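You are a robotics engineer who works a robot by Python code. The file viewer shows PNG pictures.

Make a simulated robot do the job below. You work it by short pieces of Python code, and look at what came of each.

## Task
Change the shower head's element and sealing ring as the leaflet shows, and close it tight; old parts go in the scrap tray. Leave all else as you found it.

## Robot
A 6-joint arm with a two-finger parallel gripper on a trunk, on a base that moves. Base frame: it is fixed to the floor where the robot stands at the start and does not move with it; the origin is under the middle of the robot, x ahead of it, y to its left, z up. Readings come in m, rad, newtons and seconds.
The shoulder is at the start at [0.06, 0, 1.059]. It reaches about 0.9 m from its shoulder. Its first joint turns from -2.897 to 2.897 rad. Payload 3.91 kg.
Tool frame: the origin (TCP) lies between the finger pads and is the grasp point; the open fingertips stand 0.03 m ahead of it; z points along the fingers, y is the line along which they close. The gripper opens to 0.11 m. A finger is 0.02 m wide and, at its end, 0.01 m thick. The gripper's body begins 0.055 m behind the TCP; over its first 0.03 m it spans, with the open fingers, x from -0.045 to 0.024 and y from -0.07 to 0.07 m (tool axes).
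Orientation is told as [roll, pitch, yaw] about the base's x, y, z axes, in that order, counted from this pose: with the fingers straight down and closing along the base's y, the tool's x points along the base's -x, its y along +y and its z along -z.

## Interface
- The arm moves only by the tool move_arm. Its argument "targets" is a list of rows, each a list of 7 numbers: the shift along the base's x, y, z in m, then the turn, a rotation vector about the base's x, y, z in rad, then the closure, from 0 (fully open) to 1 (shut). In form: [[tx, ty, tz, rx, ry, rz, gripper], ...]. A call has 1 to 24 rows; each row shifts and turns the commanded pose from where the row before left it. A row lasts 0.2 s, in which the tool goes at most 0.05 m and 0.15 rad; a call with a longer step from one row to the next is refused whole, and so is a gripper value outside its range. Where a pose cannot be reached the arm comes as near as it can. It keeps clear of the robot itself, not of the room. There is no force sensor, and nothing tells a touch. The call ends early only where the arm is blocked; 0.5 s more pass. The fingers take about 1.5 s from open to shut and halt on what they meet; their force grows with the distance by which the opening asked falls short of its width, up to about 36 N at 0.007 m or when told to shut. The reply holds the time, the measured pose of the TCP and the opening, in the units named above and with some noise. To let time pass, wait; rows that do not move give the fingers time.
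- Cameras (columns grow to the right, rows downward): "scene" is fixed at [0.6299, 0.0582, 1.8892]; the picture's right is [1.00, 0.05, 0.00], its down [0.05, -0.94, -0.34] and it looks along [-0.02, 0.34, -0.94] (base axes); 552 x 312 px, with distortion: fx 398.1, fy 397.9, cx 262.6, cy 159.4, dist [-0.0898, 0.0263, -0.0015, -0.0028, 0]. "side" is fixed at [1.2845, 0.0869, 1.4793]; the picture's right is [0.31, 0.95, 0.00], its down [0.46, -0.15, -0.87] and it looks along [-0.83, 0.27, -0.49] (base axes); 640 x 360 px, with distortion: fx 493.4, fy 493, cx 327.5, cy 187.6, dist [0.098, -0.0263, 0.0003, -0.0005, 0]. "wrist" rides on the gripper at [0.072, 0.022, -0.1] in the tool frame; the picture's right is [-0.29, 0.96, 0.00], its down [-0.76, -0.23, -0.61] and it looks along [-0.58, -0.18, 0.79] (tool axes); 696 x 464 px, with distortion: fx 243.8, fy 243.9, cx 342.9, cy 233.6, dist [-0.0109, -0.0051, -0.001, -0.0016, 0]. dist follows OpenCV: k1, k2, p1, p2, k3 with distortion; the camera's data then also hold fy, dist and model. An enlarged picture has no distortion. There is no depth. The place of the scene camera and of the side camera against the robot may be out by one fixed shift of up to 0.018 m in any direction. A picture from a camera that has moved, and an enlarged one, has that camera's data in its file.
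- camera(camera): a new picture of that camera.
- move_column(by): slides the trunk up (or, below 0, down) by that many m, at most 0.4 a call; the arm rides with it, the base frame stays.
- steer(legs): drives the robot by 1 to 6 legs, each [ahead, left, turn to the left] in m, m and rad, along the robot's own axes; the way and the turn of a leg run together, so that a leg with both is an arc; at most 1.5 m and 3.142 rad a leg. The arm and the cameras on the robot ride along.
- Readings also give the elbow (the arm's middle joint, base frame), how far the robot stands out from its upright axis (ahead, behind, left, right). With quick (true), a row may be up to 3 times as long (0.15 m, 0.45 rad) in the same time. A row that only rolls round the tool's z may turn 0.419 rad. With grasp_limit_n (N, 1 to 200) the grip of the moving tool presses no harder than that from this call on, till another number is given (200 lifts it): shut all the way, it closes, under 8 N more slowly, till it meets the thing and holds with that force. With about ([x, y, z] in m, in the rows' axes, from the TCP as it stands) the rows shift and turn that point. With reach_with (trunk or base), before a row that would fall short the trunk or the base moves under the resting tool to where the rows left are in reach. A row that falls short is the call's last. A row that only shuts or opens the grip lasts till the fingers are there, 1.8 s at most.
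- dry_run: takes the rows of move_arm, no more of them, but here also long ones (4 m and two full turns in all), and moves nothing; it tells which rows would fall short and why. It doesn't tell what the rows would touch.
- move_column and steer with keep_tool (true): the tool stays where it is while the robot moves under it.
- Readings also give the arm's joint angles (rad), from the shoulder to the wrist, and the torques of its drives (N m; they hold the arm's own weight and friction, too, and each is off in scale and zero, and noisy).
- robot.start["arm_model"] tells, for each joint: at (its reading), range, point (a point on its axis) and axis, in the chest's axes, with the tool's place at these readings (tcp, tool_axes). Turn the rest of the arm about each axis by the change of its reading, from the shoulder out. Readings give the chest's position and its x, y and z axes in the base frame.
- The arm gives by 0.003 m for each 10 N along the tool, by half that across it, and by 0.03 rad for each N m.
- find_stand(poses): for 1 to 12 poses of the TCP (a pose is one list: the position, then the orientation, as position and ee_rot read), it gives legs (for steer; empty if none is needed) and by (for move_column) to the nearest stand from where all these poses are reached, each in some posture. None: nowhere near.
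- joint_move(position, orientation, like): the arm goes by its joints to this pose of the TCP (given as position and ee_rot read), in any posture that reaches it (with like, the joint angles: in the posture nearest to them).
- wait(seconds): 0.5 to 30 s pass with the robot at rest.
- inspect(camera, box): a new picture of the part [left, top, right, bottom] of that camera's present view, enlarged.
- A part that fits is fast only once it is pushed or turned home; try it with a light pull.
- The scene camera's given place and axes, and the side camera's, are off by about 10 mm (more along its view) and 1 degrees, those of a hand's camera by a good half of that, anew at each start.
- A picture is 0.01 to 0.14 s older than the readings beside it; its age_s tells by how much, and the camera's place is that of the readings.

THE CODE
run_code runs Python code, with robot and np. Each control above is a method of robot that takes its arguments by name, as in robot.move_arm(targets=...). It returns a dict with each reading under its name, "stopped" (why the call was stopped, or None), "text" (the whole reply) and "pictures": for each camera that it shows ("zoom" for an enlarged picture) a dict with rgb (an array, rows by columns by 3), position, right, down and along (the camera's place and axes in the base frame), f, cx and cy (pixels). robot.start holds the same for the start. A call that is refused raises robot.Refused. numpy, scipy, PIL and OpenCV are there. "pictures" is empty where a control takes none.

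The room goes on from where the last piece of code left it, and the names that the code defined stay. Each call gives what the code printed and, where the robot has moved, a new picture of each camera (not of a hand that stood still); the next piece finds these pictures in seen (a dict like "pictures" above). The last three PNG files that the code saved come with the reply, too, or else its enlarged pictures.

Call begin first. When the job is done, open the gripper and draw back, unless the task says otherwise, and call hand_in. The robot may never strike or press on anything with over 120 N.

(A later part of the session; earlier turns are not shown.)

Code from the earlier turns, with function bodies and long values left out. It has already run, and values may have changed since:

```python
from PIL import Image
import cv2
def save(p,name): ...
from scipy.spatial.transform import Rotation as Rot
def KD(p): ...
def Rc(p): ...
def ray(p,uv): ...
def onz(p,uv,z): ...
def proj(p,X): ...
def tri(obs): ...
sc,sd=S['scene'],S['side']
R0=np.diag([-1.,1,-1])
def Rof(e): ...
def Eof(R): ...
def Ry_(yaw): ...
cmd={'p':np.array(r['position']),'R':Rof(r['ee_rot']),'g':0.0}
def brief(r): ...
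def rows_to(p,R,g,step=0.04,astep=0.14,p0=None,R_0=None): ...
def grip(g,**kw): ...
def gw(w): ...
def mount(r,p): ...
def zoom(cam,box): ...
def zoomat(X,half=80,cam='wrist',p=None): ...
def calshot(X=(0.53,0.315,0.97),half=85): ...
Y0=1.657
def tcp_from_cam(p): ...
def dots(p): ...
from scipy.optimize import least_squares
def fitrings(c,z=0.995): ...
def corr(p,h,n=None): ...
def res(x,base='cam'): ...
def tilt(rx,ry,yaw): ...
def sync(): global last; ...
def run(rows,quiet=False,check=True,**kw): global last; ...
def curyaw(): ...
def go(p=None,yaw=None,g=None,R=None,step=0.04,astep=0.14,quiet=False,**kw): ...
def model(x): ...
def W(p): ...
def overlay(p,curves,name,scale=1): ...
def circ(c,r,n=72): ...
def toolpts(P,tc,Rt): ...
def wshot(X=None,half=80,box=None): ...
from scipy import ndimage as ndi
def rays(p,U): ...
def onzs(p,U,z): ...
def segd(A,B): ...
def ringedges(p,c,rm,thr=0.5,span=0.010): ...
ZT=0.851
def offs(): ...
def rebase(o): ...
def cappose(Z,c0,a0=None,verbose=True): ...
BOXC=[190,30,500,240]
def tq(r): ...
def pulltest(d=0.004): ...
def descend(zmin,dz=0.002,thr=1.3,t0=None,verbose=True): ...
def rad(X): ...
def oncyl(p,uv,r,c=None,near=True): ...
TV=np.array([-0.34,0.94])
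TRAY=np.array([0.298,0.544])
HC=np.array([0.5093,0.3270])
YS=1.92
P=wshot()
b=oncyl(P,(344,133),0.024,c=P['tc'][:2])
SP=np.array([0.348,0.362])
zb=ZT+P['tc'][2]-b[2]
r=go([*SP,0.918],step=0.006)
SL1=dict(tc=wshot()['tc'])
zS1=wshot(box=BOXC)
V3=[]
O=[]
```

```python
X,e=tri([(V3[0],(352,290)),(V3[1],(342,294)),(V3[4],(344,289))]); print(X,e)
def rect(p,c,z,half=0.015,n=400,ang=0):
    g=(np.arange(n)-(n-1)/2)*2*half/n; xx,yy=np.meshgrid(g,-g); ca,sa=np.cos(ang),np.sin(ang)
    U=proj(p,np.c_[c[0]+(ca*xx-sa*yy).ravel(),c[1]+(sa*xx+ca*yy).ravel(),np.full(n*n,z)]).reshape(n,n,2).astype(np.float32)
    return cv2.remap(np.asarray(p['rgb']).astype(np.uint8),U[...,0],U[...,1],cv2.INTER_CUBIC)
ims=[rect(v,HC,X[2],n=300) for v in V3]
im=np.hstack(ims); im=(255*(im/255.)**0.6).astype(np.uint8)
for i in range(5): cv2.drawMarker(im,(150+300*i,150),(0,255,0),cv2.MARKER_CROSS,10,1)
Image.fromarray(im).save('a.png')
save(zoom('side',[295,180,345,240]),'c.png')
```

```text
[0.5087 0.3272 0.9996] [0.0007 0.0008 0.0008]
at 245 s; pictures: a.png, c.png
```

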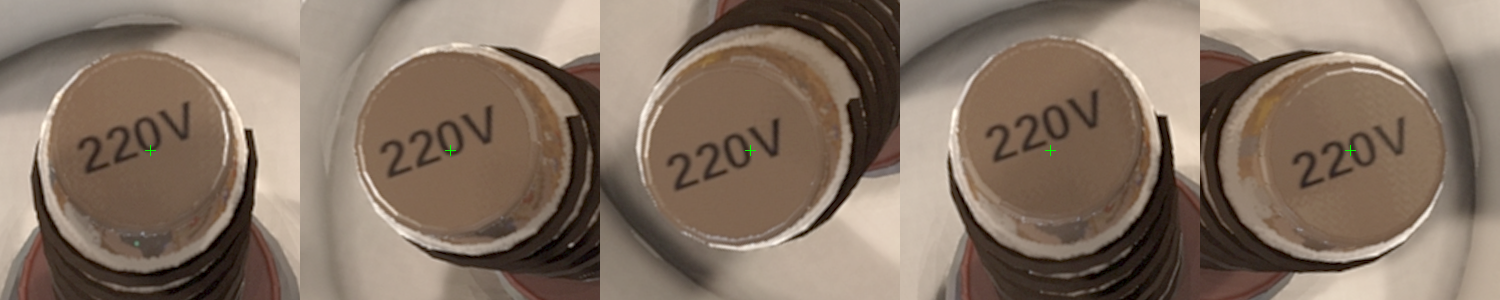

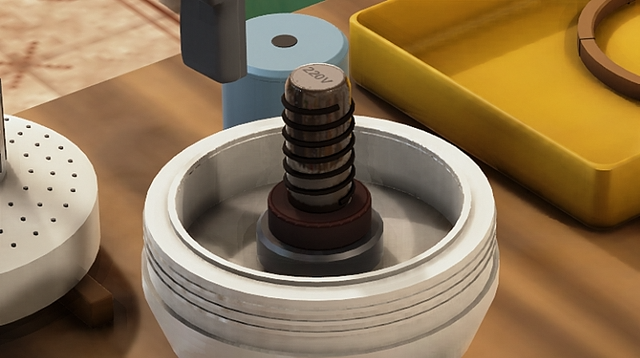

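```python
O=[]
go([*HC,1.05],yaw=YS,g=gw(0.045),quiet=True);O.append(offs())
go([*HC,1.035],quiet=True);O.append(offs())
r=go([*HC,0.997],step=0.01);O.append(offs()); print(np.array(O)*1000,tq(r))
r=grip(1.0); print(tq(r),offs()*1000)
zE0=wshot(box=[270,130,420,290]); save(zE0,'a.png'); E0=dict(tc=zE0['tc'],Rt=zE0['Rt'],p=cmd['p'].copy())
for i in range(5):
    r=go(cmd['p']+[0,0,0.0015],step=0.002,quiet=True); print(cmd['p'][2],tq(r),(np.array(r['position'])-cmd['p'])*1000,r['gripper_width'])
save(zoom('side',[285,170,355,240]),'c.png')
```

```text
t 249.4 p [0.5105 0.3267 0.9964] e [-0.003  0.001  1.916] w 0.0451 q [-0.051  0.466  0.     1.637 -0.005  1.037 -0.209] stop None
[[-0.5577 -0.3079 -0.538   3.6733  0.1905 -0.3352]
 [-0.7048 -0.02   -0.9547  4.5347  1.0451  2.8201]
 [ 0.544   0.1917 -0.7697  4.3014  1.0956  3.5814]] [ -0.55 -13.33  -0.06  -5.49  -0.02   0.02  -0.02]
t 250.2 p [0.5092 0.3262 0.997 ] e [-0.004  0.002  1.92 ] w 0.02 q [-0.051  0.466  0.     1.635 -0.005  1.04  -0.209] stop None
[ -0.24 -12.19  -0.05  -5.35   0.06  -0.01  -0.07] [ 0.0749  0.1935 -0.1484  4.1332  1.8231  2.6149]
0.9984999999999997 [ -0.63 -12.49   0.04  -5.89  -0.07   0.13  -0.01] [-1.2 -1.3 -1.3] 0.02
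0.9999999999999997 [ -0.1  -12.94  -0.05  -6.01   0.01   0.17  -0.04] [-0.8 -0.3 -1.1] 0.02
1.0014999999999996 [ -0.33 -13.19  -0.05  -6.01   0.04   0.06  -0.05] [-0.1 -1.5 -1.2] 0.02
1.0029999999999997 [  0.08 -12.88  -0.05  -5.61   0.05   0.1   -0.07] [-0.5 -1.1 -0.4] 0.02
1.0044999999999997 [  0.25 -12.99  -0.05  -5.64   0.08  -0.03  -0.08] [-0.1  1.   0.2] 0.02
at 253 s; pictures: scene, wrist, side, a.png, c.png
```

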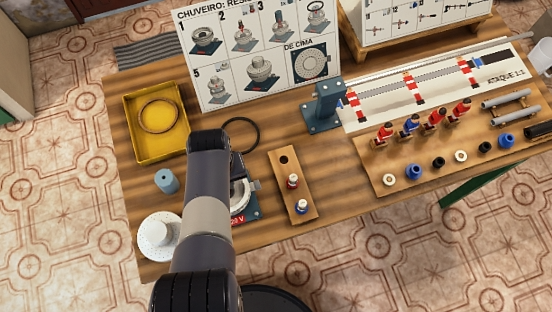

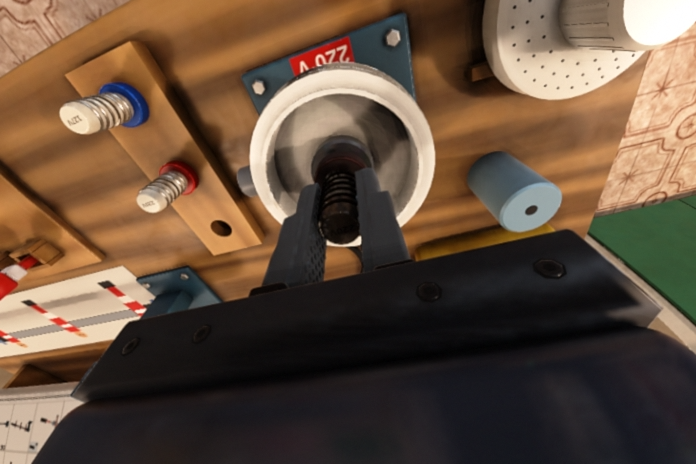

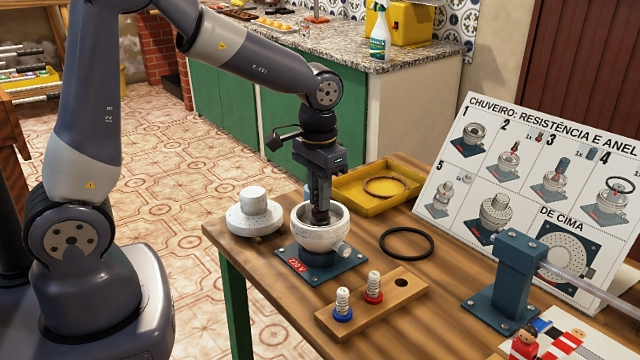

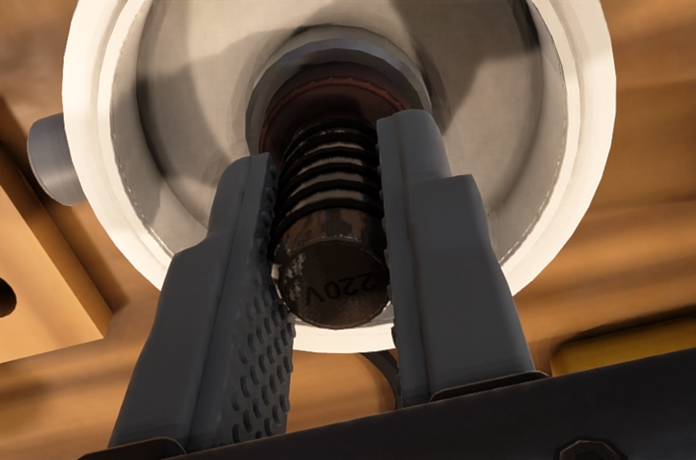

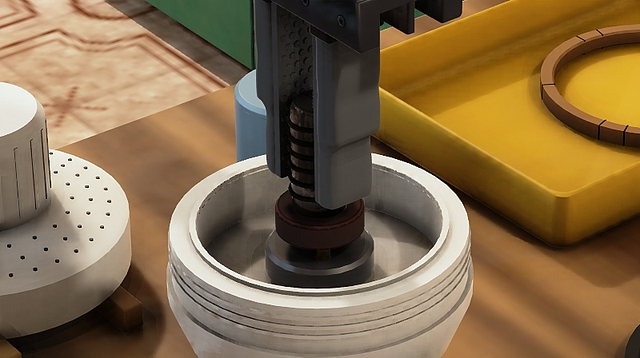

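```python
r=go([*HC,1.02],step=0.003); print(tq(r)); save(zoom('side',[295,185,345,240]),'a.png')
r=go([*HC,1.06],step=0.01); print(tq(r)); save(zoom('side',[295,170,345,235]),'b.png')
save(wshot(box=[290,90,400,220]),'c.png')
```

```text
t 254.4 p [0.5106 0.3273 1.0197] e [-0.006  0.002  1.919] w 0.02 q [-0.049  0.431  0.     1.606 -0.005  1.105 -0.211] stop None
[  0.07 -12.26  -0.02  -6.13   0.07   0.09  -0.07]
t 255.7 p [0.5102 0.3257 1.0608] e [-0.006  0.002  1.919] w 0.02 q [-0.052  0.377  0.     1.545 -0.005  1.22  -0.209] stop None
[  0.4  -11.69   0.    -6.7    0.02   0.13  -0.08]
at 256 s; pictures: scene, wrist, side, a.png, b.png, c.png
```

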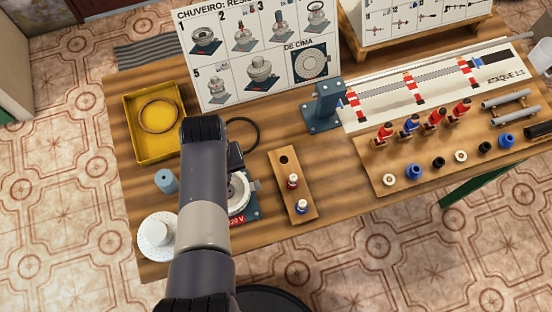

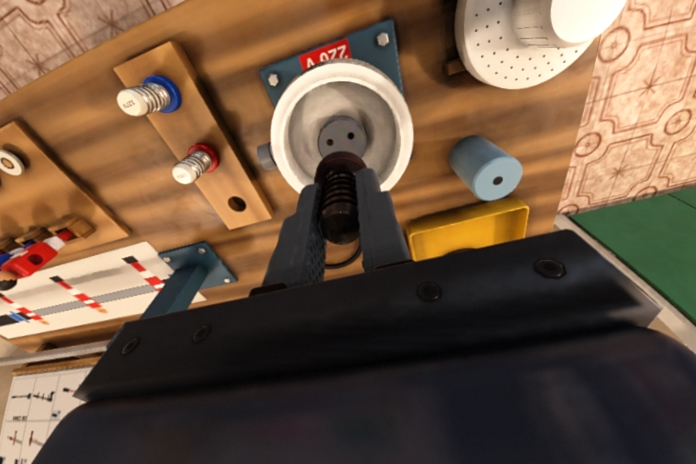

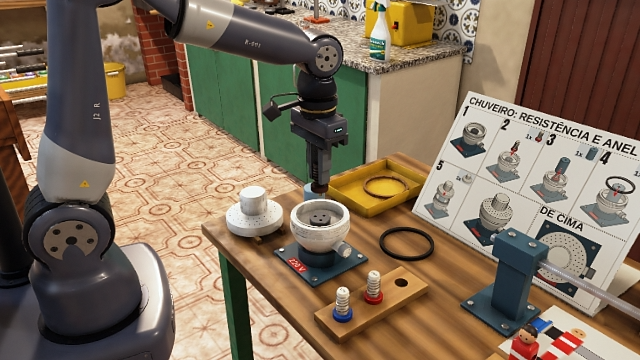

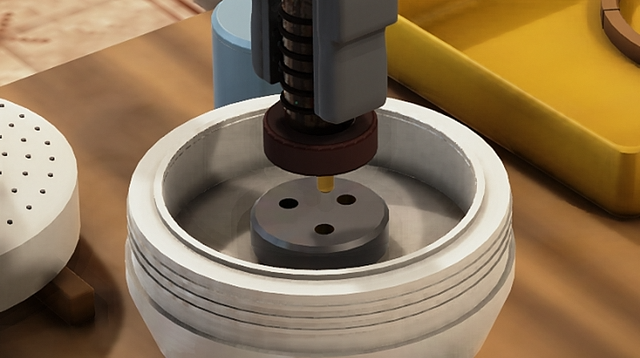

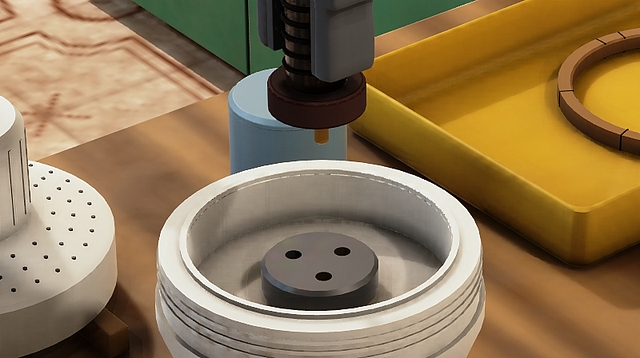

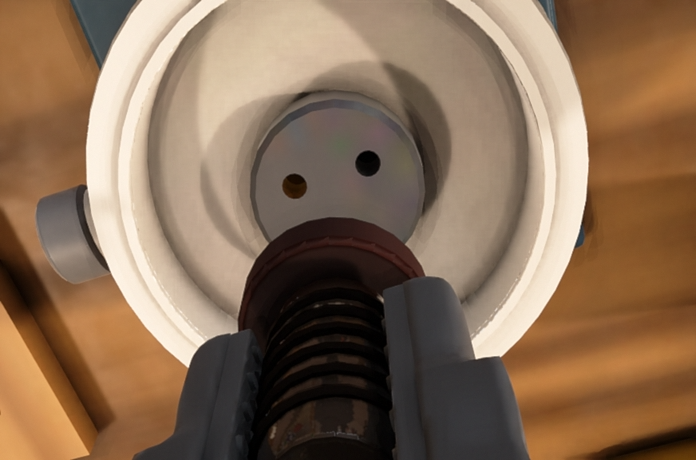

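```python
go([*HC,1.15],step=0.03,quiet=True)
PV=np.array([0.82,0.235,1.21]); RV=tilt(0,-1.25,YS)
print(proj(sd,PV+RV[:,2]*0.05))
print(robot.dry_run(targets=[[float(v) for v in q] for q in rows_to(PV,RV,1.0)])['text'])
```

```text
[[336.8858 218.9293]]
every row is in reach
at 257 s; pictures: scene, wrist, side
```

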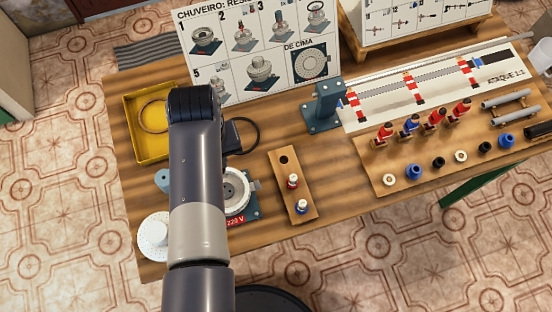

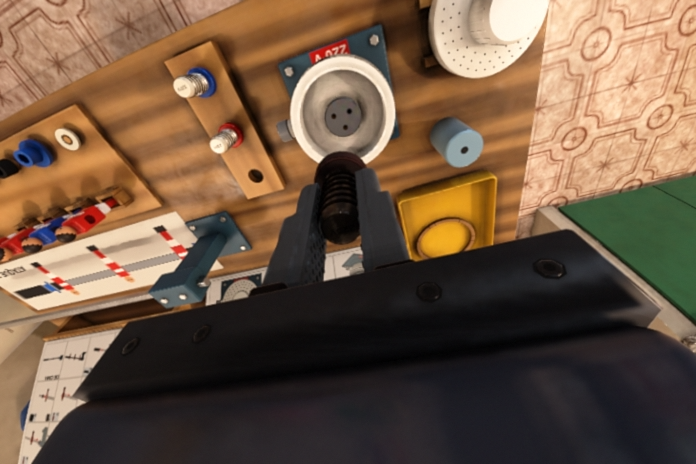

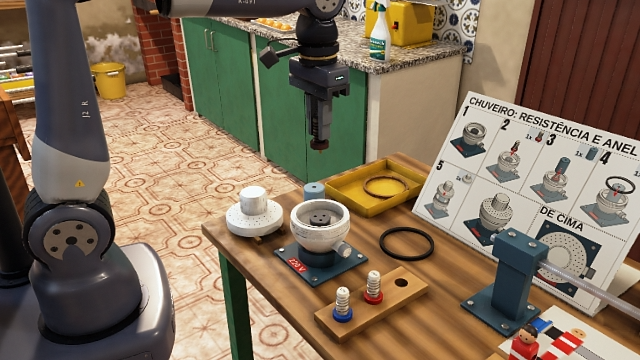

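```python
PV=np.array([0.83,0.22,1.28]); dv=np.array(sd['position'])-PV; dv/=np.linalg.norm(dv)
ax=np.cross([0,0,-1],dv); ang=np.arccos(-dv[2]); RV=Rot.from_rotvec(ax/np.linalg.norm(ax)*ang).as_matrix()@Ry_(YS)
go([0.6,0.28,1.22],quiet=True)
print(robot.dry_run(targets=[[float(v) for v in q] for q in rows_to(PV,RV,1.0)])['text'])
r=go(PV,R=RV)
u=proj(sd,PV+dv*0.05)[0]; print(u)
zP0=zoom('side',[u[0]-55,u[1]-35,u[0]+55,u[1]+35]); save(zP0,'a.png'); tP0=wshot()
```

```text
every row is in reach
t 262.7 p [0.8295 0.2207 1.2779] e [-2.055  0.574  1.008] w 0.02 q [ 0.318  0.363  0.     1.796 -1.885  1.831 -0.094] stop None
[312.021  132.8923]
at 263 s; pictures: scene, wrist, side, a.png
```

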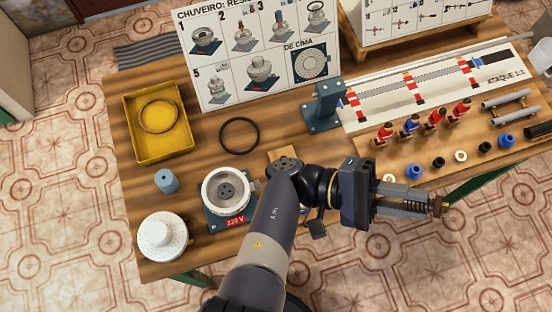

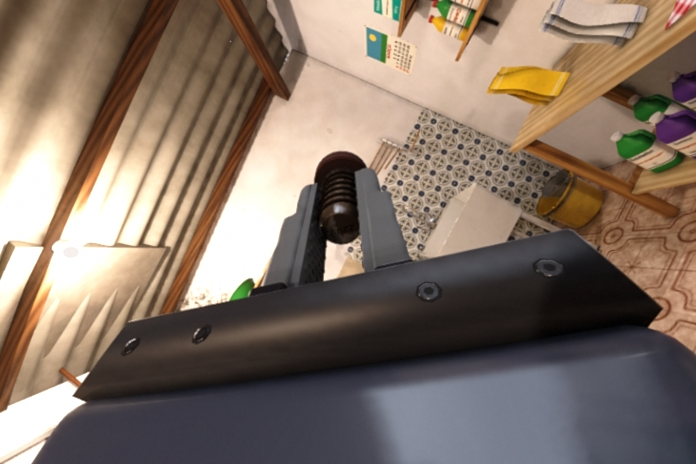

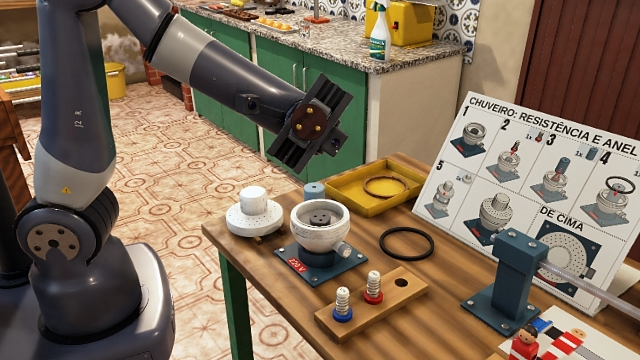

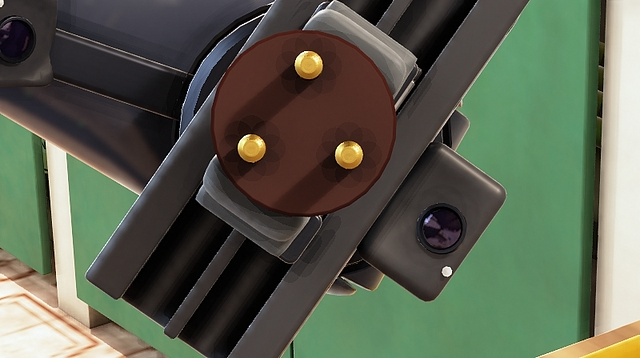

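```python
zE0b=wshot(box=[270,130,420,290])
go([0.6,0.28,1.22],R=Ry_(YS),quiet=True)
EP=TRAY-TV*0.066
go([0.42,0.40,1.10],quiet=True)
go([*EP,1.04],quiet=True)
r=go([*EP,0.935],step=0.02); print(tq(r)); save(zoom('side',[320,130,440,230]),'c.png')
```

```text
t 271.6 p [0.3216 0.4814 0.9334] e [-0.001  0.004  1.919] w 0.02 q [-0.323  1.047  0.     0.819 -0.002  1.276  0.058] stop None
[ -0.62 -21.44   0.03  -6.48   0.04  -0.02  -0.01]
at 272 s; pictures: scene, wrist, side, c.png
```

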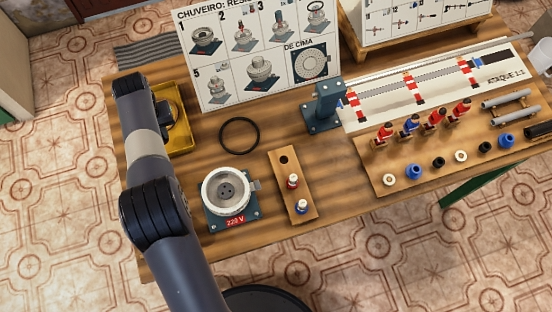

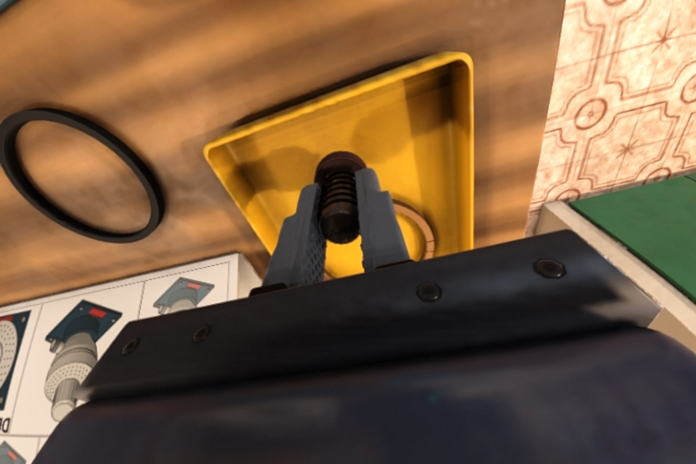

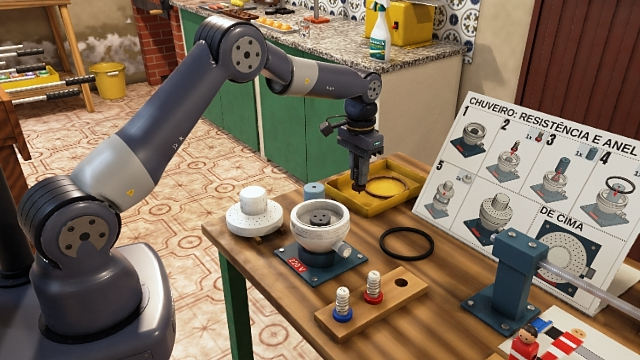

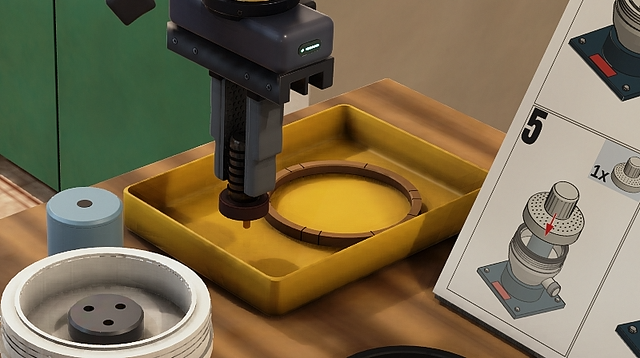

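```python
r=go([*EP,0.921],step=0.006,quiet=True)
print(descend(0.905,0.0015,1.6))
print(wshot()['tc'])
go(cmd['p']+[0,0,0.0007],quiet=True)
run([[0,0,0,0,0,0,gw(w_)] for w_ in(0.016,0.02,0.024,0.028,0.034,0.042)])
robot.wait(seconds=0.5)
save(zoom('side',[320,130,440,230]),'a.png')
go([*EP,1.03],step=0.012)
save(zoom('side',[320,130,440,230]),'c.png')
```

```text
z 0.9195 dev [ 1.3 -0.4 -1.3] [ -0.09 -21.66  -0.05  -6.76   0.03   0.13  -0.06]
z 0.9180 dev [ 1.5 -0.2 -0.6] [ -0.07 -21.81  -0.06  -6.73   0.04   0.08  -0.07]
z 0.9165 dev [-0.1 -0.3 -0.6] [ -0.16 -22.15   0.01  -6.24   0.03  -0.01  -0.07]
z 0.9150 dev [-0.1 -1.3 -0.6] [ -0.2  -22.62  -0.02  -6.28   0.02  -0.01  -0.04]
z 0.9135 dev [ 0.3 -0.3 -1. ] [ -0.06 -21.64   0.02  -6.68   0.04   0.14  -0.07]
z 0.9120 dev [ 0.4 -0.3  0.4] [  0.05 -19.16   0.    -5.34   0.03  -0.21  -0.09]
True
[0.3202 0.482  0.9127]
t 278.0 p [0.3203 0.481  0.9108] e [ 0.002 -0.002  1.921] w 0.0421 q [-0.323  1.073  0.     0.845  0.002  1.222  0.056] stop None
t 281.0 p [0.3195 0.4811 1.0297] e [0.002 0.    1.919] w 0.0421 q [-0.323  0.951  0.     0.709  0.002  1.48   0.056] stop None
at 281 s; pictures: scene, wrist, side, a.png, c.png
```

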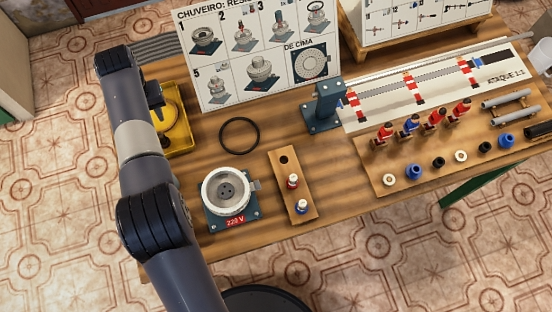

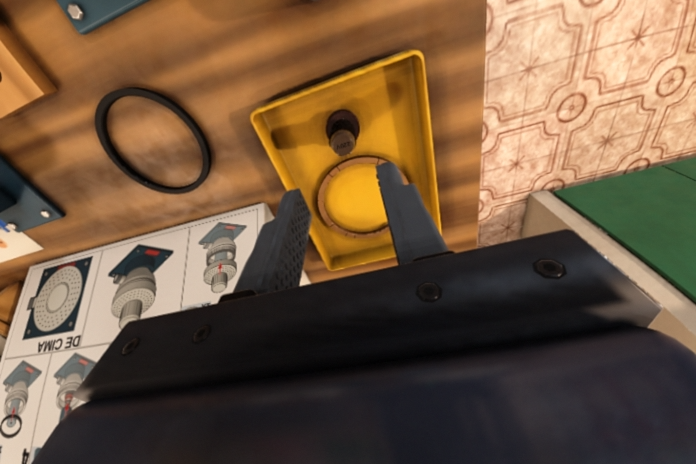

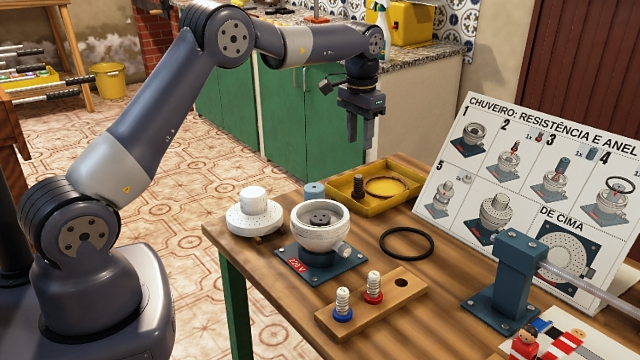

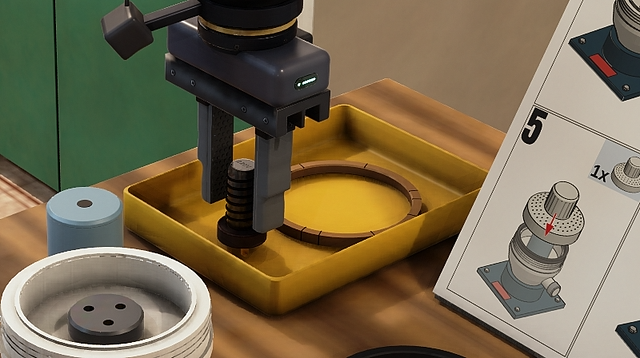

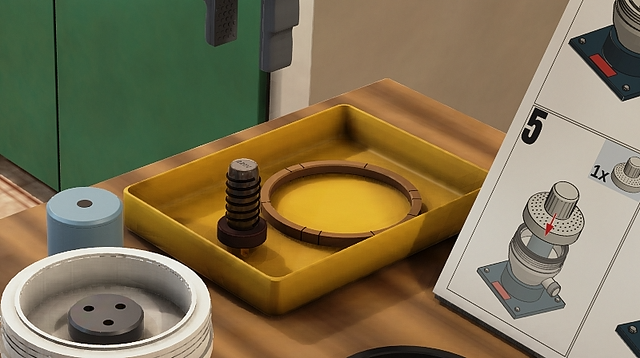

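```python
go([0.42,0.42,1.08],quiet=True)
V4=[];O=[]
for dy,z in((0.263,1.03),(1.4,1.025),(2.6,1.03),(0.263,1.01),(-1.0,1.025),(-2.3,1.03)):
    go([*HC,z],yaw=Y0+dy,quiet=True); O.append(offs()); V4.append((wshot([*HC,0.951],40),wshot(box=[200,20,480,230])))
print(np.array(O)*1000); rebase(np.mean(O,0))
save(V4[3][0],'a.png')
go([*HC,1.05],yaw=Y0-0.5,quiet=True)
RE=np.array([0.675,0.372]); V5=[];O=[]
for dy,z in((-1.2,1.0),(0.263,1.0),(1.7,1.0)):
    go([*RE,z+0.03],quiet=True);go([*RE,z],yaw=Y0+dy,quiet=True); O.append(offs()); V5.append(wshot([*RE,0.905],50))
print(np.array(O)*1000)
save(V5[0],'b.png');save(V5[1],'c.png')
```

```text
[[ 1.6722 -0.5723 -2.7581 -1.3789 -2.4732  0.4907]
 [-0.1929 -0.1365 -1.1308  4.2812  2.2089  1.99  ]
 [-0.4028  0.1238 -0.878  -3.1065  1.4042  3.5052]
 [-0.3724  0.0271 -1.7191  5.0215  2.93    5.1583]
 [-1.1609  1.2555 -1.9903  2.05   -0.8072  2.5649]
 [-0.4815  0.4177 -1.5147  0.9735 -5.7281  7.9764]]
[[-1.2198  0.8124  0.7578  1.1943 -3.2156  4.9505]
 [-0.4793  1.033   0.5939 -3.2599 -0.4028  0.9239]
 [ 0.155  -0.8918  1.8511  0.1149 -0.2234 -1.7112]]
at 310 s; pictures: scene, wrist, side, a.png, b.png, c.png
```

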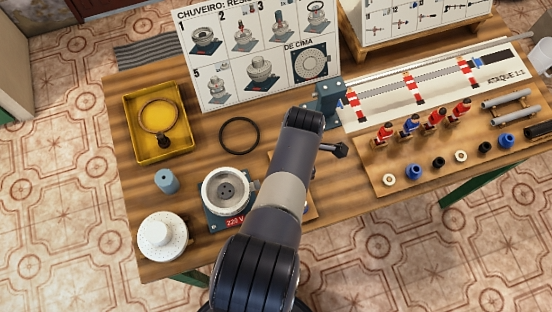

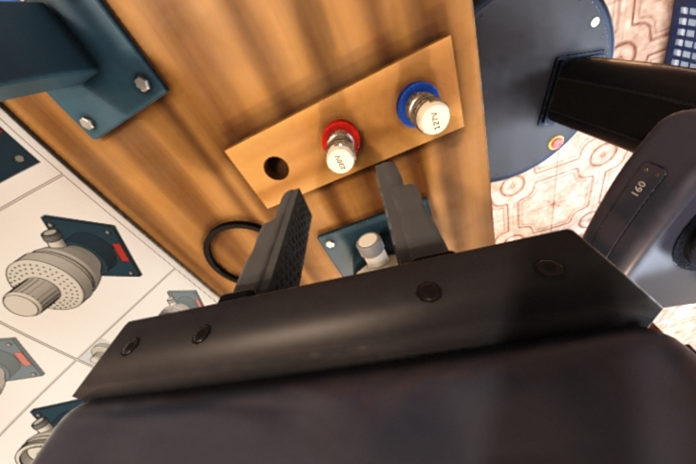

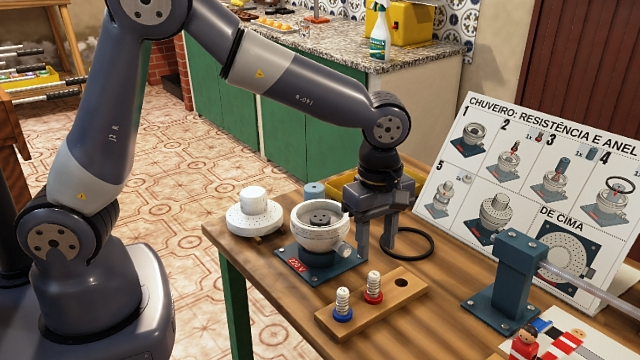

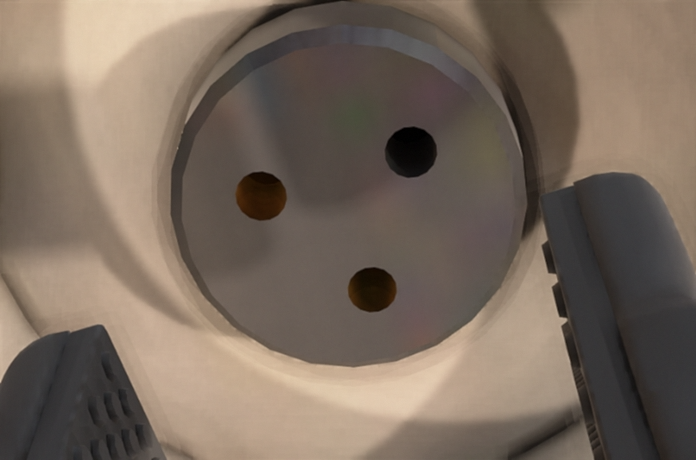

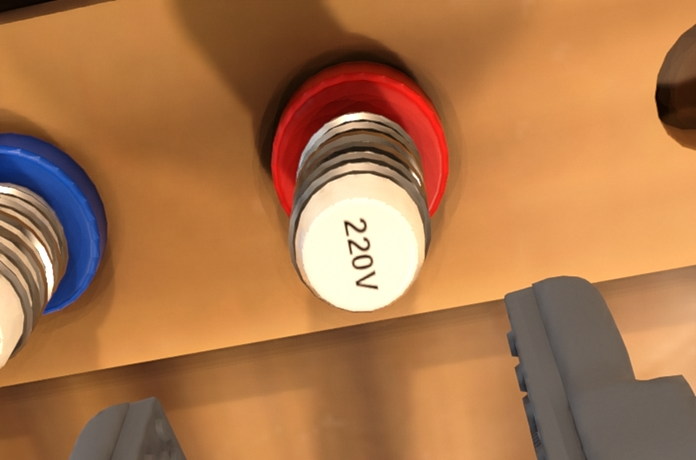

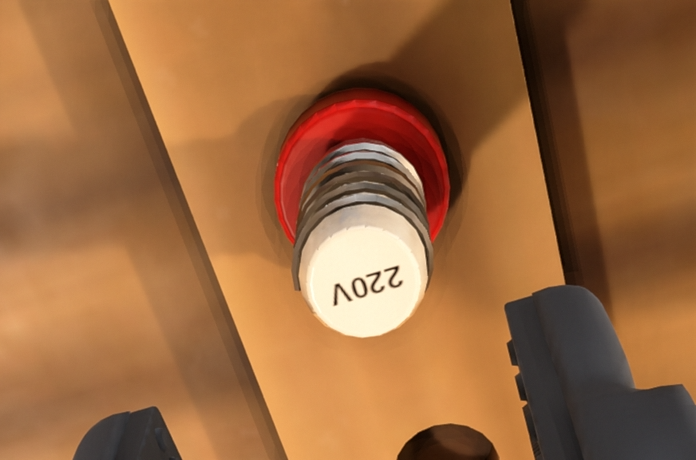

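```python
def blobs(p,c,z,half,thr,n=500,minA=300):
    im=rect(p,c,z,half,n); g=cv2.GaussianBlur(im,(0,0),1.5).astype(float)[...,2]
    m=(g<thr*np.median(g[n//2-20:n//2+20,n//2-20:n//2+20])).astype(np.uint8); k,lab,st,ce=cv2.connectedComponentsWithStats(m); out=[]
    for i in range(1,k):
        q=np.array([(ce[i,0]-(n-1)/2),-(ce[i,1]-(n-1)/2)])*2*half/n; rr=np.sqrt(st[i,4]/np.pi)*2*half/n
        if 0.002<rr<0.004 and np.linalg.norm(q)<0.014: out.append([*(q+c),rr])
    return np.array(out)
HO=[]
for v,_ in V4:
    b=blobs(v,HC,0.951,0.018,0.55); a=np.arctan2(*(b[:,:2]-HC).T[::-1]); b=b[np.argsort(a)]; print(np.round((b[:,:2]-HC).mean(0)*1000,2),b[:,2],np.sort(a))
    if len(b)==3: HO.append((v,[proj(v,[*q[:2],0.951])[0] for q in b]))
HP=np.array([tri([(v,u[j]) for v,u in HO])[0] for j in range(3)]); SC=HP.mean(0); print(HP,SC,np.linalg.norm(HP-SC,axis=1),np.arctan2(*(HP-SC)[:,:2].T[::-1]))
def label(p,c,z,thr=0.7):
    n=400;half=0.012; im=rect(p,c,z,half,n); g=cv2.GaussianBlur(im,(0,0),1).astype(float)[...,1]; bg=cv2.medianBlur(im,51)[...,1].astype(float)
    d=np.clip(1-g/np.maximum(bg,1)-0.2,0,None); yy,xx=np.mgrid[:n,:n]; X=(xx-(n-1)/2)*2*half/n; Y=-(yy-(n-1)/2)*2*half/n; m=np.zeros(2)
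    for it in range(4):
        w_=d*((X-m[0])**2+(Y-m[1])**2<0.0072**2); m=np.array([(w_*X).sum(),(w_*Y).sum()])/w_.sum()
    xx_,yy_,xy_=[(w_*a*b).sum() for a,b in((X-m[0],X-m[0]),(Y-m[1],Y-m[1]),(X-m[0],Y-m[1]))]
    return np.r_[m+c,z],0.5*np.arctan2(2*xy_,xx_-yy_)
def labelfit(Vs,c,z):
    for it in range(3):
        L=[label(v,c,z) for v in Vs]; X,e=tri([(v,proj(v,l[0])[0]) for v,l in zip(Vs,L)]); c,z=X[:2],X[2]
    print(X,e*1000,[round(l[1],3) for l in L]); return X,np.mean([l[1] for l in L])
Xo,ao=labelfit(V3,HC,1.002)
X,e=tri([(V5[0],(361,255)),(V5[1],(365,283))]); print(X,e)
Xn,an=labelfit(V5,X[:2],X[2])
Image.fromarray(np.hstack([rect(v,Xn[:2],Xn[2],n=300) for v in V5]+[rect(V3[0],Xo[:2],Xo[2],n=300)])).save('a.png')
```

```text
[ 0.79 -1.42] [0.0029 0.0029 0.0029] [-2.1524 -0.283   1.8748]
[ 0.93 -0.28] [0.0029 0.0029 0.0029] [-2.2042 -0.1791  1.8249]
[1.02 0.51] [0.0029 0.0029 0.0029] [-2.25   -0.1082  1.795 ]
[-0.06 -1.69] [0.0029 0.0029 0.0029] [-2.2016 -0.3298  1.9822]
[-1.57 -0.1 ] [0.0029 0.0029 0.0029] [-2.3953 -0.2107  2.0558]
[-0.46  0.76] [0.0029 0.0029 0.0029] [-2.3835 -0.0989  1.925 ]
[[0.5026 0.3192 0.9478]
 [0.5195 0.3252 0.9478]
 [0.5061 0.3363 0.9478]] [0.5094 0.3269 0.9478] [0.0103 0.0103 0.01  ] [-2.2965 -0.1688  1.9086]
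[0.5083 0.3272 1.0019] [0.5471 0.8179 0.7043 1.2478 1.0195] [np.float64(0.379), np.float64(0.372), np.float64(0.372), np.float64(0.366), np.float64(0.372)]
[0.6721 0.374  0.9226] [0.0001 0.0001]
[0.6721 0.3736 0.9226] [0.2963 0.7412 0.9813] [np.float64(0.37), np.float64(0.379), np.float64(0.374)]
at 310 s; pictures: a.png
```

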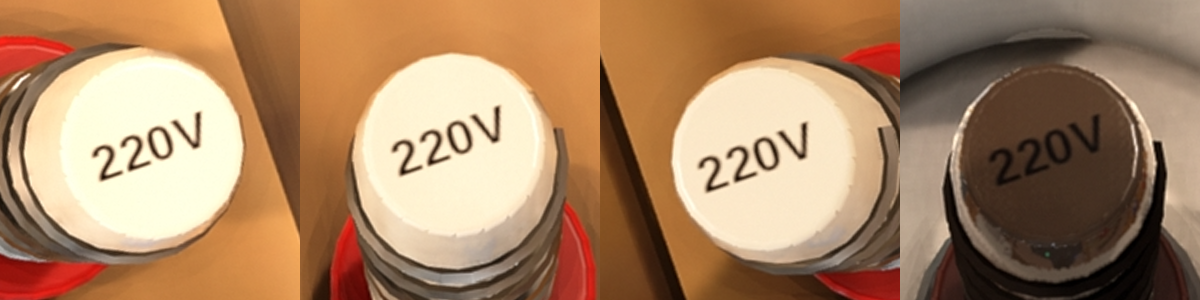

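```python
RE=np.array([0.6727,0.3736]); O=[]
go([*RE,0.99],yaw=YS,quiet=True);O.append(offs())
go([*RE,0.965],quiet=True);O.append(offs())
print(np.array(O)*1000)
r=go([*RE,0.9175],step=0.01); print(tq(r),offs()*1000)
BOXE=[270,130,420,290]
def intool(Z):
    q=dict(Z); Rt=Z['Rt']; F=R0@Rt.T
    q['position']=F@(np.array(Z['position'])-Z['tc'])
    for k in('right','down','along'): q[k]=F@np.array(Z[k])
    return q
Z=wshot(box=BOXE); save(Z,'a.png')
print('new',label(intool(Z),np.zeros(2),0.005),'old',label(intool(zE0),np.zeros(2),0.005),label(intool(zE0b),np.zeros(2),0.005))
Image.fromarray(np.hstack([(255*(rect(intool(v),np.zeros(2),0.005,n=400)/255.)**0.6).astype(np.uint8) for v in (Z,zE0,zE0b)])).save('b.png')
```

```text
[[-0.4683  0.8624  1.327   1.197  -1.4905  3.88  ]
 [-0.3276 -0.7412  2.3181  2.2451 -0.8142 -0.2595]]
t 314.3 p [0.6736 0.3734 0.9194] e [-0.002  0.     1.92 ] w 0.0421 q [ 0.319  0.721  0.     1.503 -0.002  0.916 -0.583] stop None
[ -0.66 -15.66   0.01  -5.48   0.04   0.05   0.  ] [ 0.651   0.1128  1.3525  1.4487 -0.1374  0.1911]
new (array([-0.0006,  0.0006,  0.005 ]), np.float64(-1.5452918924975834)) old (array([0.0016, 0.0023, 0.005 ]), np.float64(-1.5500135906242885)) (array([0.0025, 0.0028, 0.005 ]), np.float64(1.0541247032840415))
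at 314 s; pictures: scene, wrist, side, a.png, b.png
```

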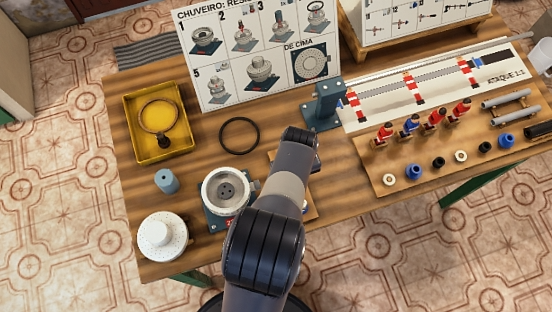

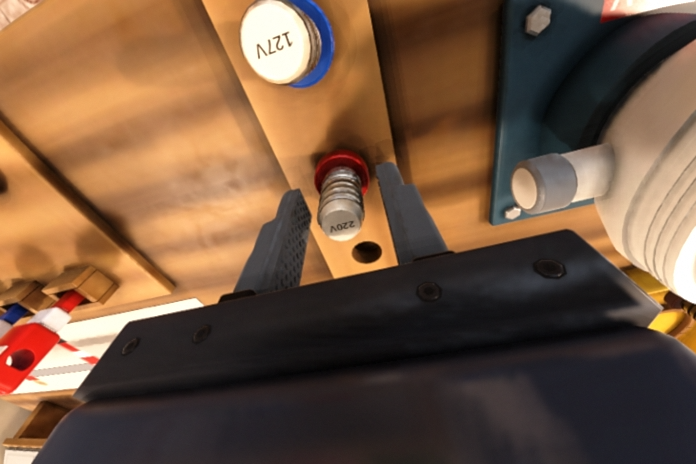

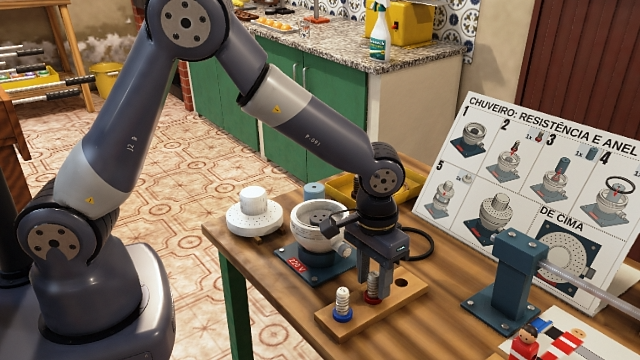

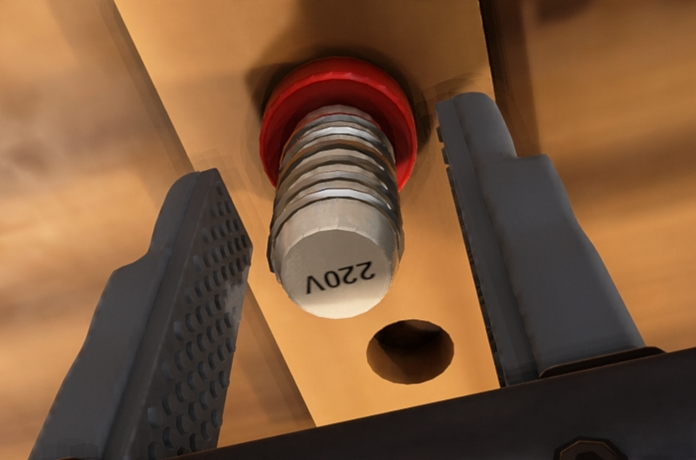

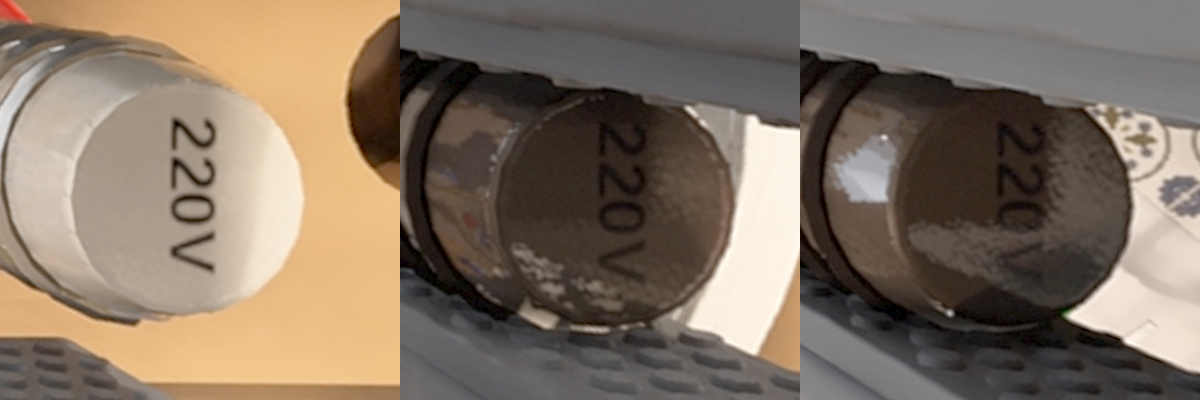

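```python
rebase(np.array([0,0,0.0015,0,0,0]))
go([RE[0],RE[1]-0.0003,0.9175],quiet=True)
Z=wshot(box=BOXE); print('pre',label(intool(Z),np.zeros(2),0.005))
r=grip(1.0); print(tq(r))
Z=wshot(box=BOXE); print('held',label(intool(Z),np.zeros(2),0.005))
for i in range(3):
    r=go(cmd['p']+[0,0,0.002],quiet=True); print(tq(r))
r=go(cmd['p']+[0,0,0.025],step=0.004); print(tq(r))
zN=wshot(box=BOXE); print('lifted',label(intool(zN),np.zeros(2),0.005)); save(zN,'a.png')
save(zoom('side',[330,240,420,320]),'c.png')
```

```text
pre (array([0.0003, 0.0001, 0.005 ]), np.float64(-1.5490237420276565))
t 316.0 p [0.6722 0.3725 0.9173] e [-0.002  0.001  1.92 ] w 0.0197 q [ 0.318  0.724  0.     1.504 -0.003  0.913 -0.581] stop None
[ -0.29 -16.51  -0.03  -5.2    0.02   0.05  -0.05]
held (array([0.001 , 0.0003, 0.005 ]), np.float64(-1.549321381712886))
[ -0.59 -16.68  -0.05  -5.01  -0.03   0.    -0.02]
[ -0.92 -16.14   0.    -5.68  -0.01  -0.04  -0.01]
[ -0.23 -16.56  -0.05  -5.4    0.02   0.12  -0.05]
t 319.7 p [0.6734 0.3731 0.9479] e [-0.002  0.001  1.92 ] w 0.0197 q [ 0.318  0.668  0.     1.48  -0.003  0.991 -0.581] stop None
[ -0.22 -15.55  -0.02  -5.34   0.01  -0.01  -0.06]
lifted (array([0.001 , 0.0003, 0.005 ]), np.float64(-1.5491915987156182))
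at 320 s; pictures: scene, wrist, side, a.png, c.png
```

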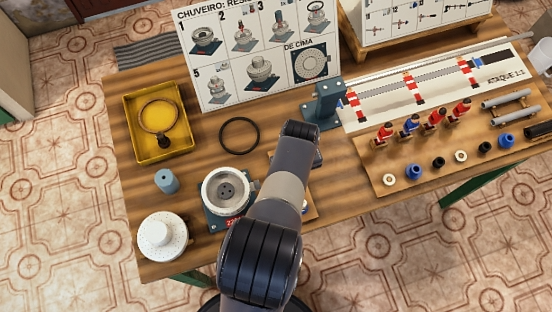

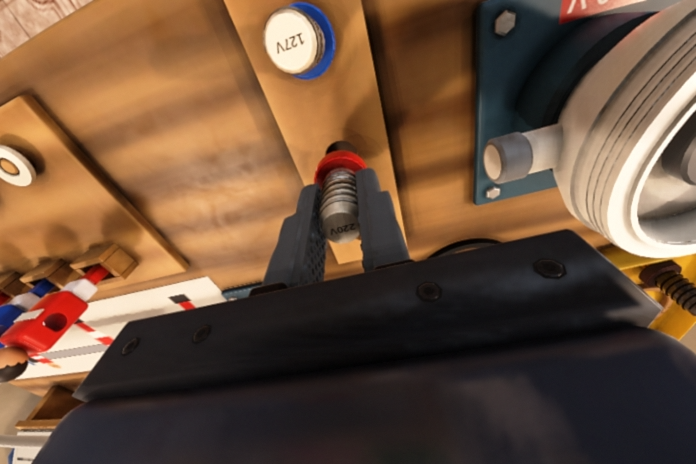

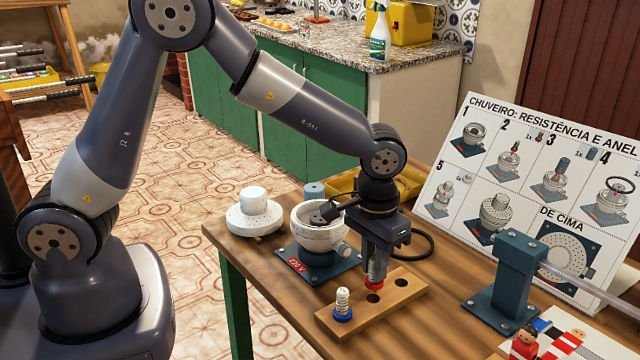

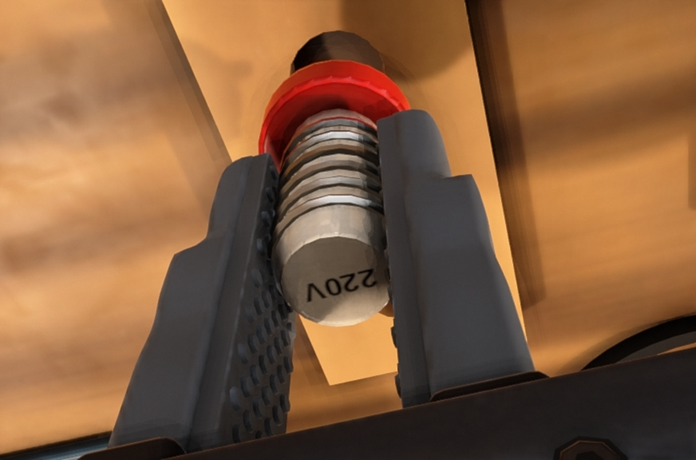

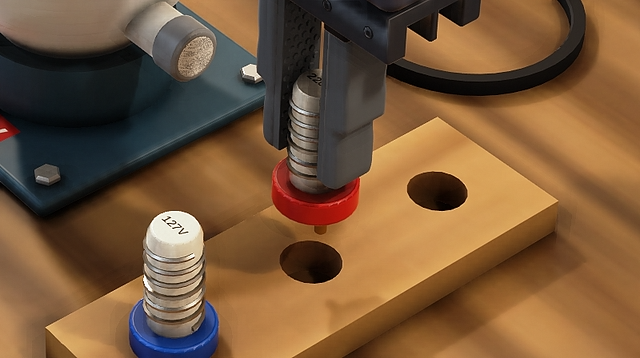

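```python
go([*RE,1.15],step=0.03,quiet=True)
go([0.6,0.28,1.22],quiet=True)
r=go(PV,R=RV)
u=proj(sd,PV+dv*0.05)[0]
zP1=zoom('side',[u[0]-55,u[1]-35,u[0]+55,u[1]+35]); tP1=wshot()
Image.fromarray(np.hstack([zP0['rgb'],zP1['rgb']]).astype(np.uint8)).save('a.png')
def pins(z):
    a=np.asarray(z['rgb']).astype(int); m=((a[...,0]>150)&(a[...,1]>100)&(a[...,0]-a[...,2]>50)).astype(np.uint8); m=ndi.binary_fill_holes(cv2.morphologyEx(m,cv2.MORPH_CLOSE,np.ones((5,5)))).astype(np.uint8)
    k,lab,st,ce=cv2.connectedComponentsWithStats(m); c=np.array([ce[i] for i in range(1,k) if 300<st[i,4]<900]); return c
for z in(zP0,zP1):
    c=pins(z); m=c.mean(0); print(m,np.linalg.norm(c-m,axis=1),np.arctan2(*(c-m).T[::-1]))
g0,g1=[cv2.cvtColor(np.asarray(z['rgb']).astype(np.uint8),cv2.COLOR_RGB2GRAY).astype(np.float32) for z in(zP0,zP1)]
mask=np.zeros(g0.shape,np.uint8); cv2.fillPoly(mask,[np.array([[90,275],[160,345],[290,300],[480,20],[300,0],[195,130]])],1); cv2.circle(mask,(303,122),97,0,-1)
cc,Mw=cv2.findTransformECC(g0,g1,np.eye(2,3,dtype=np.float32),cv2.MOTION_EUCLIDEAN,(3,200,1e-6),mask,3); print(cc,Mw,Mw@np.r_[pins(zP0).mean(0),1])
```

```text
t 326.2 p [0.8293 0.2187 1.2812] e [-2.047  0.58   1.01 ] w 0.0197 q [ 0.314  0.354  0.     1.794 -1.88   1.826 -0.106] stop None
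[302.8356 122.3751] [58.0614 57.4256 56.0212] [-1.4731  2.6814  0.6141]
[238.3101 118.1232] [ 92.3797 184.6205  21.8914 110.7752] [-0.7626  3.0488  1.1166  0.2465]
0.9890426401410236 [[  1.      -0.0026  -3.5201]
 [  0.0026   1.     -11.3245]] [298.9905 111.8518]
at 326 s; pictures: scene, wrist, side, a.png
```

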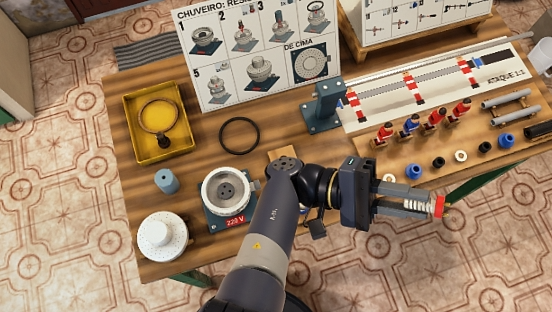

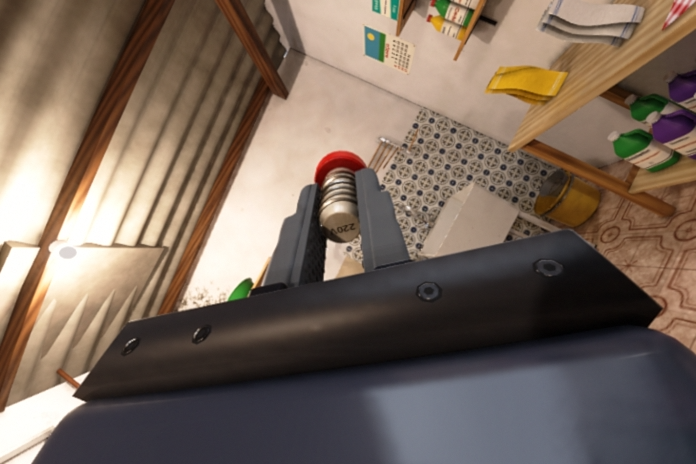

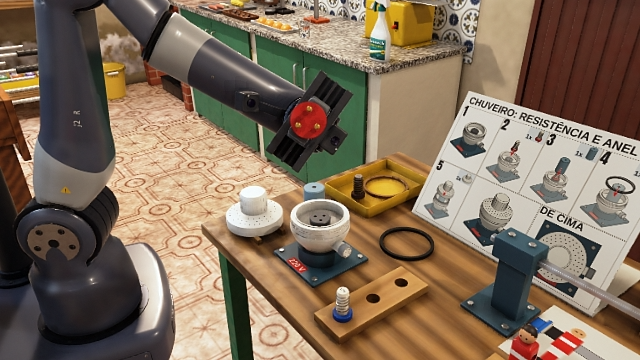

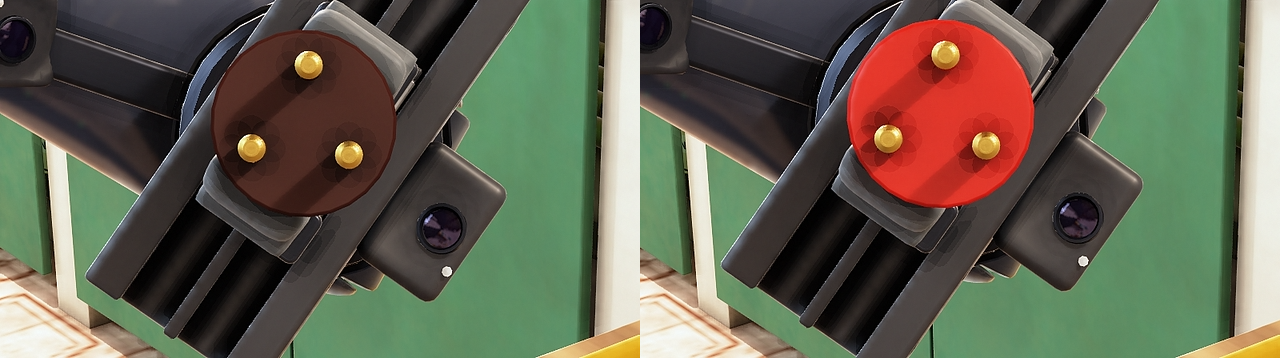

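```python
go([0.6,0.28,1.22],R=Ry_(YS),quiet=True)
go([*HC,1.12],quiet=True); O=[]
for z in(1.09,1.06,1.04,1.025):
    go([*HC,z],quiet=True); O.append(offs())
print(np.array(O)*1000); rebase(np.mean(O,0)); go([*HC,1.018],yaw=YS,quiet=True)
def circedges(p,c,r,span,sign,ch=2,mins=12,n=120):
    g=cv2.GaussianBlur(np.asarray(p['rgb']).astype(np.float32)[...,ch],(0,0),0.8); out=[];A=[]
    for a in np.linspace(0,2*np.pi,n,endpoint=False):
        rr=np.linspace(r-span,r+span,61); U=proj(p,np.c_[c[0]+rr*np.cos(a),c[1]+rr*np.sin(a),np.full(61,c[2])])
        if U.min()<1 or U[:,0].max()>g.shape[1]-2 or U[:,1].max()>g.shape[0]-2: continue
        v=ndi.map_coordinates(g,[U[:,1],U[:,0]],order=1); gr=sign*np.gradient(ndi.gaussian_filter1d(v,1.0)); j=gr.argmax()
        if 3<j<57 and sign*(v[min(j+6,60)]-v[max(j-6,0)])>mins: out.append(U[j]);A.append(a)
    return np.array(out),np.array(A)
def rimfit(Z,name=None,fixr=0.0472):
    c=np.array([*HC,0.957]); 
    for span in(0.003,0.0015):
        U,A=circedges(Z,c,fixr,span,+1,mins=15)
        s=least_squares(lambda x:(np.linalg.norm(onzs(Z,U,x[2])[:,:2]-x[:2],axis=1)-fixr)*1000,c,loss='cauchy',f_scale=0.15,x_scale=1e-3); c=s.x
    if name:
        im=np.asarray(Z['rgb']).astype(np.uint8).copy()
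        for u,f in zip(U,s.fun): cv2.circle(im,(int(u[0]),int(u[1])),2,(0,255,0) if abs(f)<0.25 else (255,0,0),-1)
        Image.fromarray(im).save(name)
    print('rim rel tcp mm',(c-Z['tc'])*1000,'world',c,'inl',(abs(s.fun)<0.25).sum(),len(U)); return c-Z['tc']
ref=rimfit(zE0,'a.png'); Z=wshot(box=[230,60,450,240]); cur=rimfit(Z,'b.png')
print(Eof(zE0['Rt']),Eof(Z['Rt']))
```

```text
[[-0.3583 -0.6588  0.1997 -3.4827  1.414  -2.3135]
 [-1.1004 -0.8772  0.2839 -3.0849  0.4214 -3.0925]
 [ 0.359   0.9641  0.1242 -3.3987  2.0819 -2.9373]
 [-0.7004  0.9819  0.355  -3.5692  1.1389 -2.2001]]
rim rel tcp mm [  0.153    0.5498 -39.7578] world [0.5095 0.3277 0.9571] inl 57 61
rim rel tcp mm [  0.2101   0.4213 -61.2723] world [0.51   0.3272 0.9567] inl 77 87
[-0.0041  0.0018  1.9174] [0.0032 0.0036 1.9232]
at 334 s; pictures: scene, wrist, side, a.png, b.png
```

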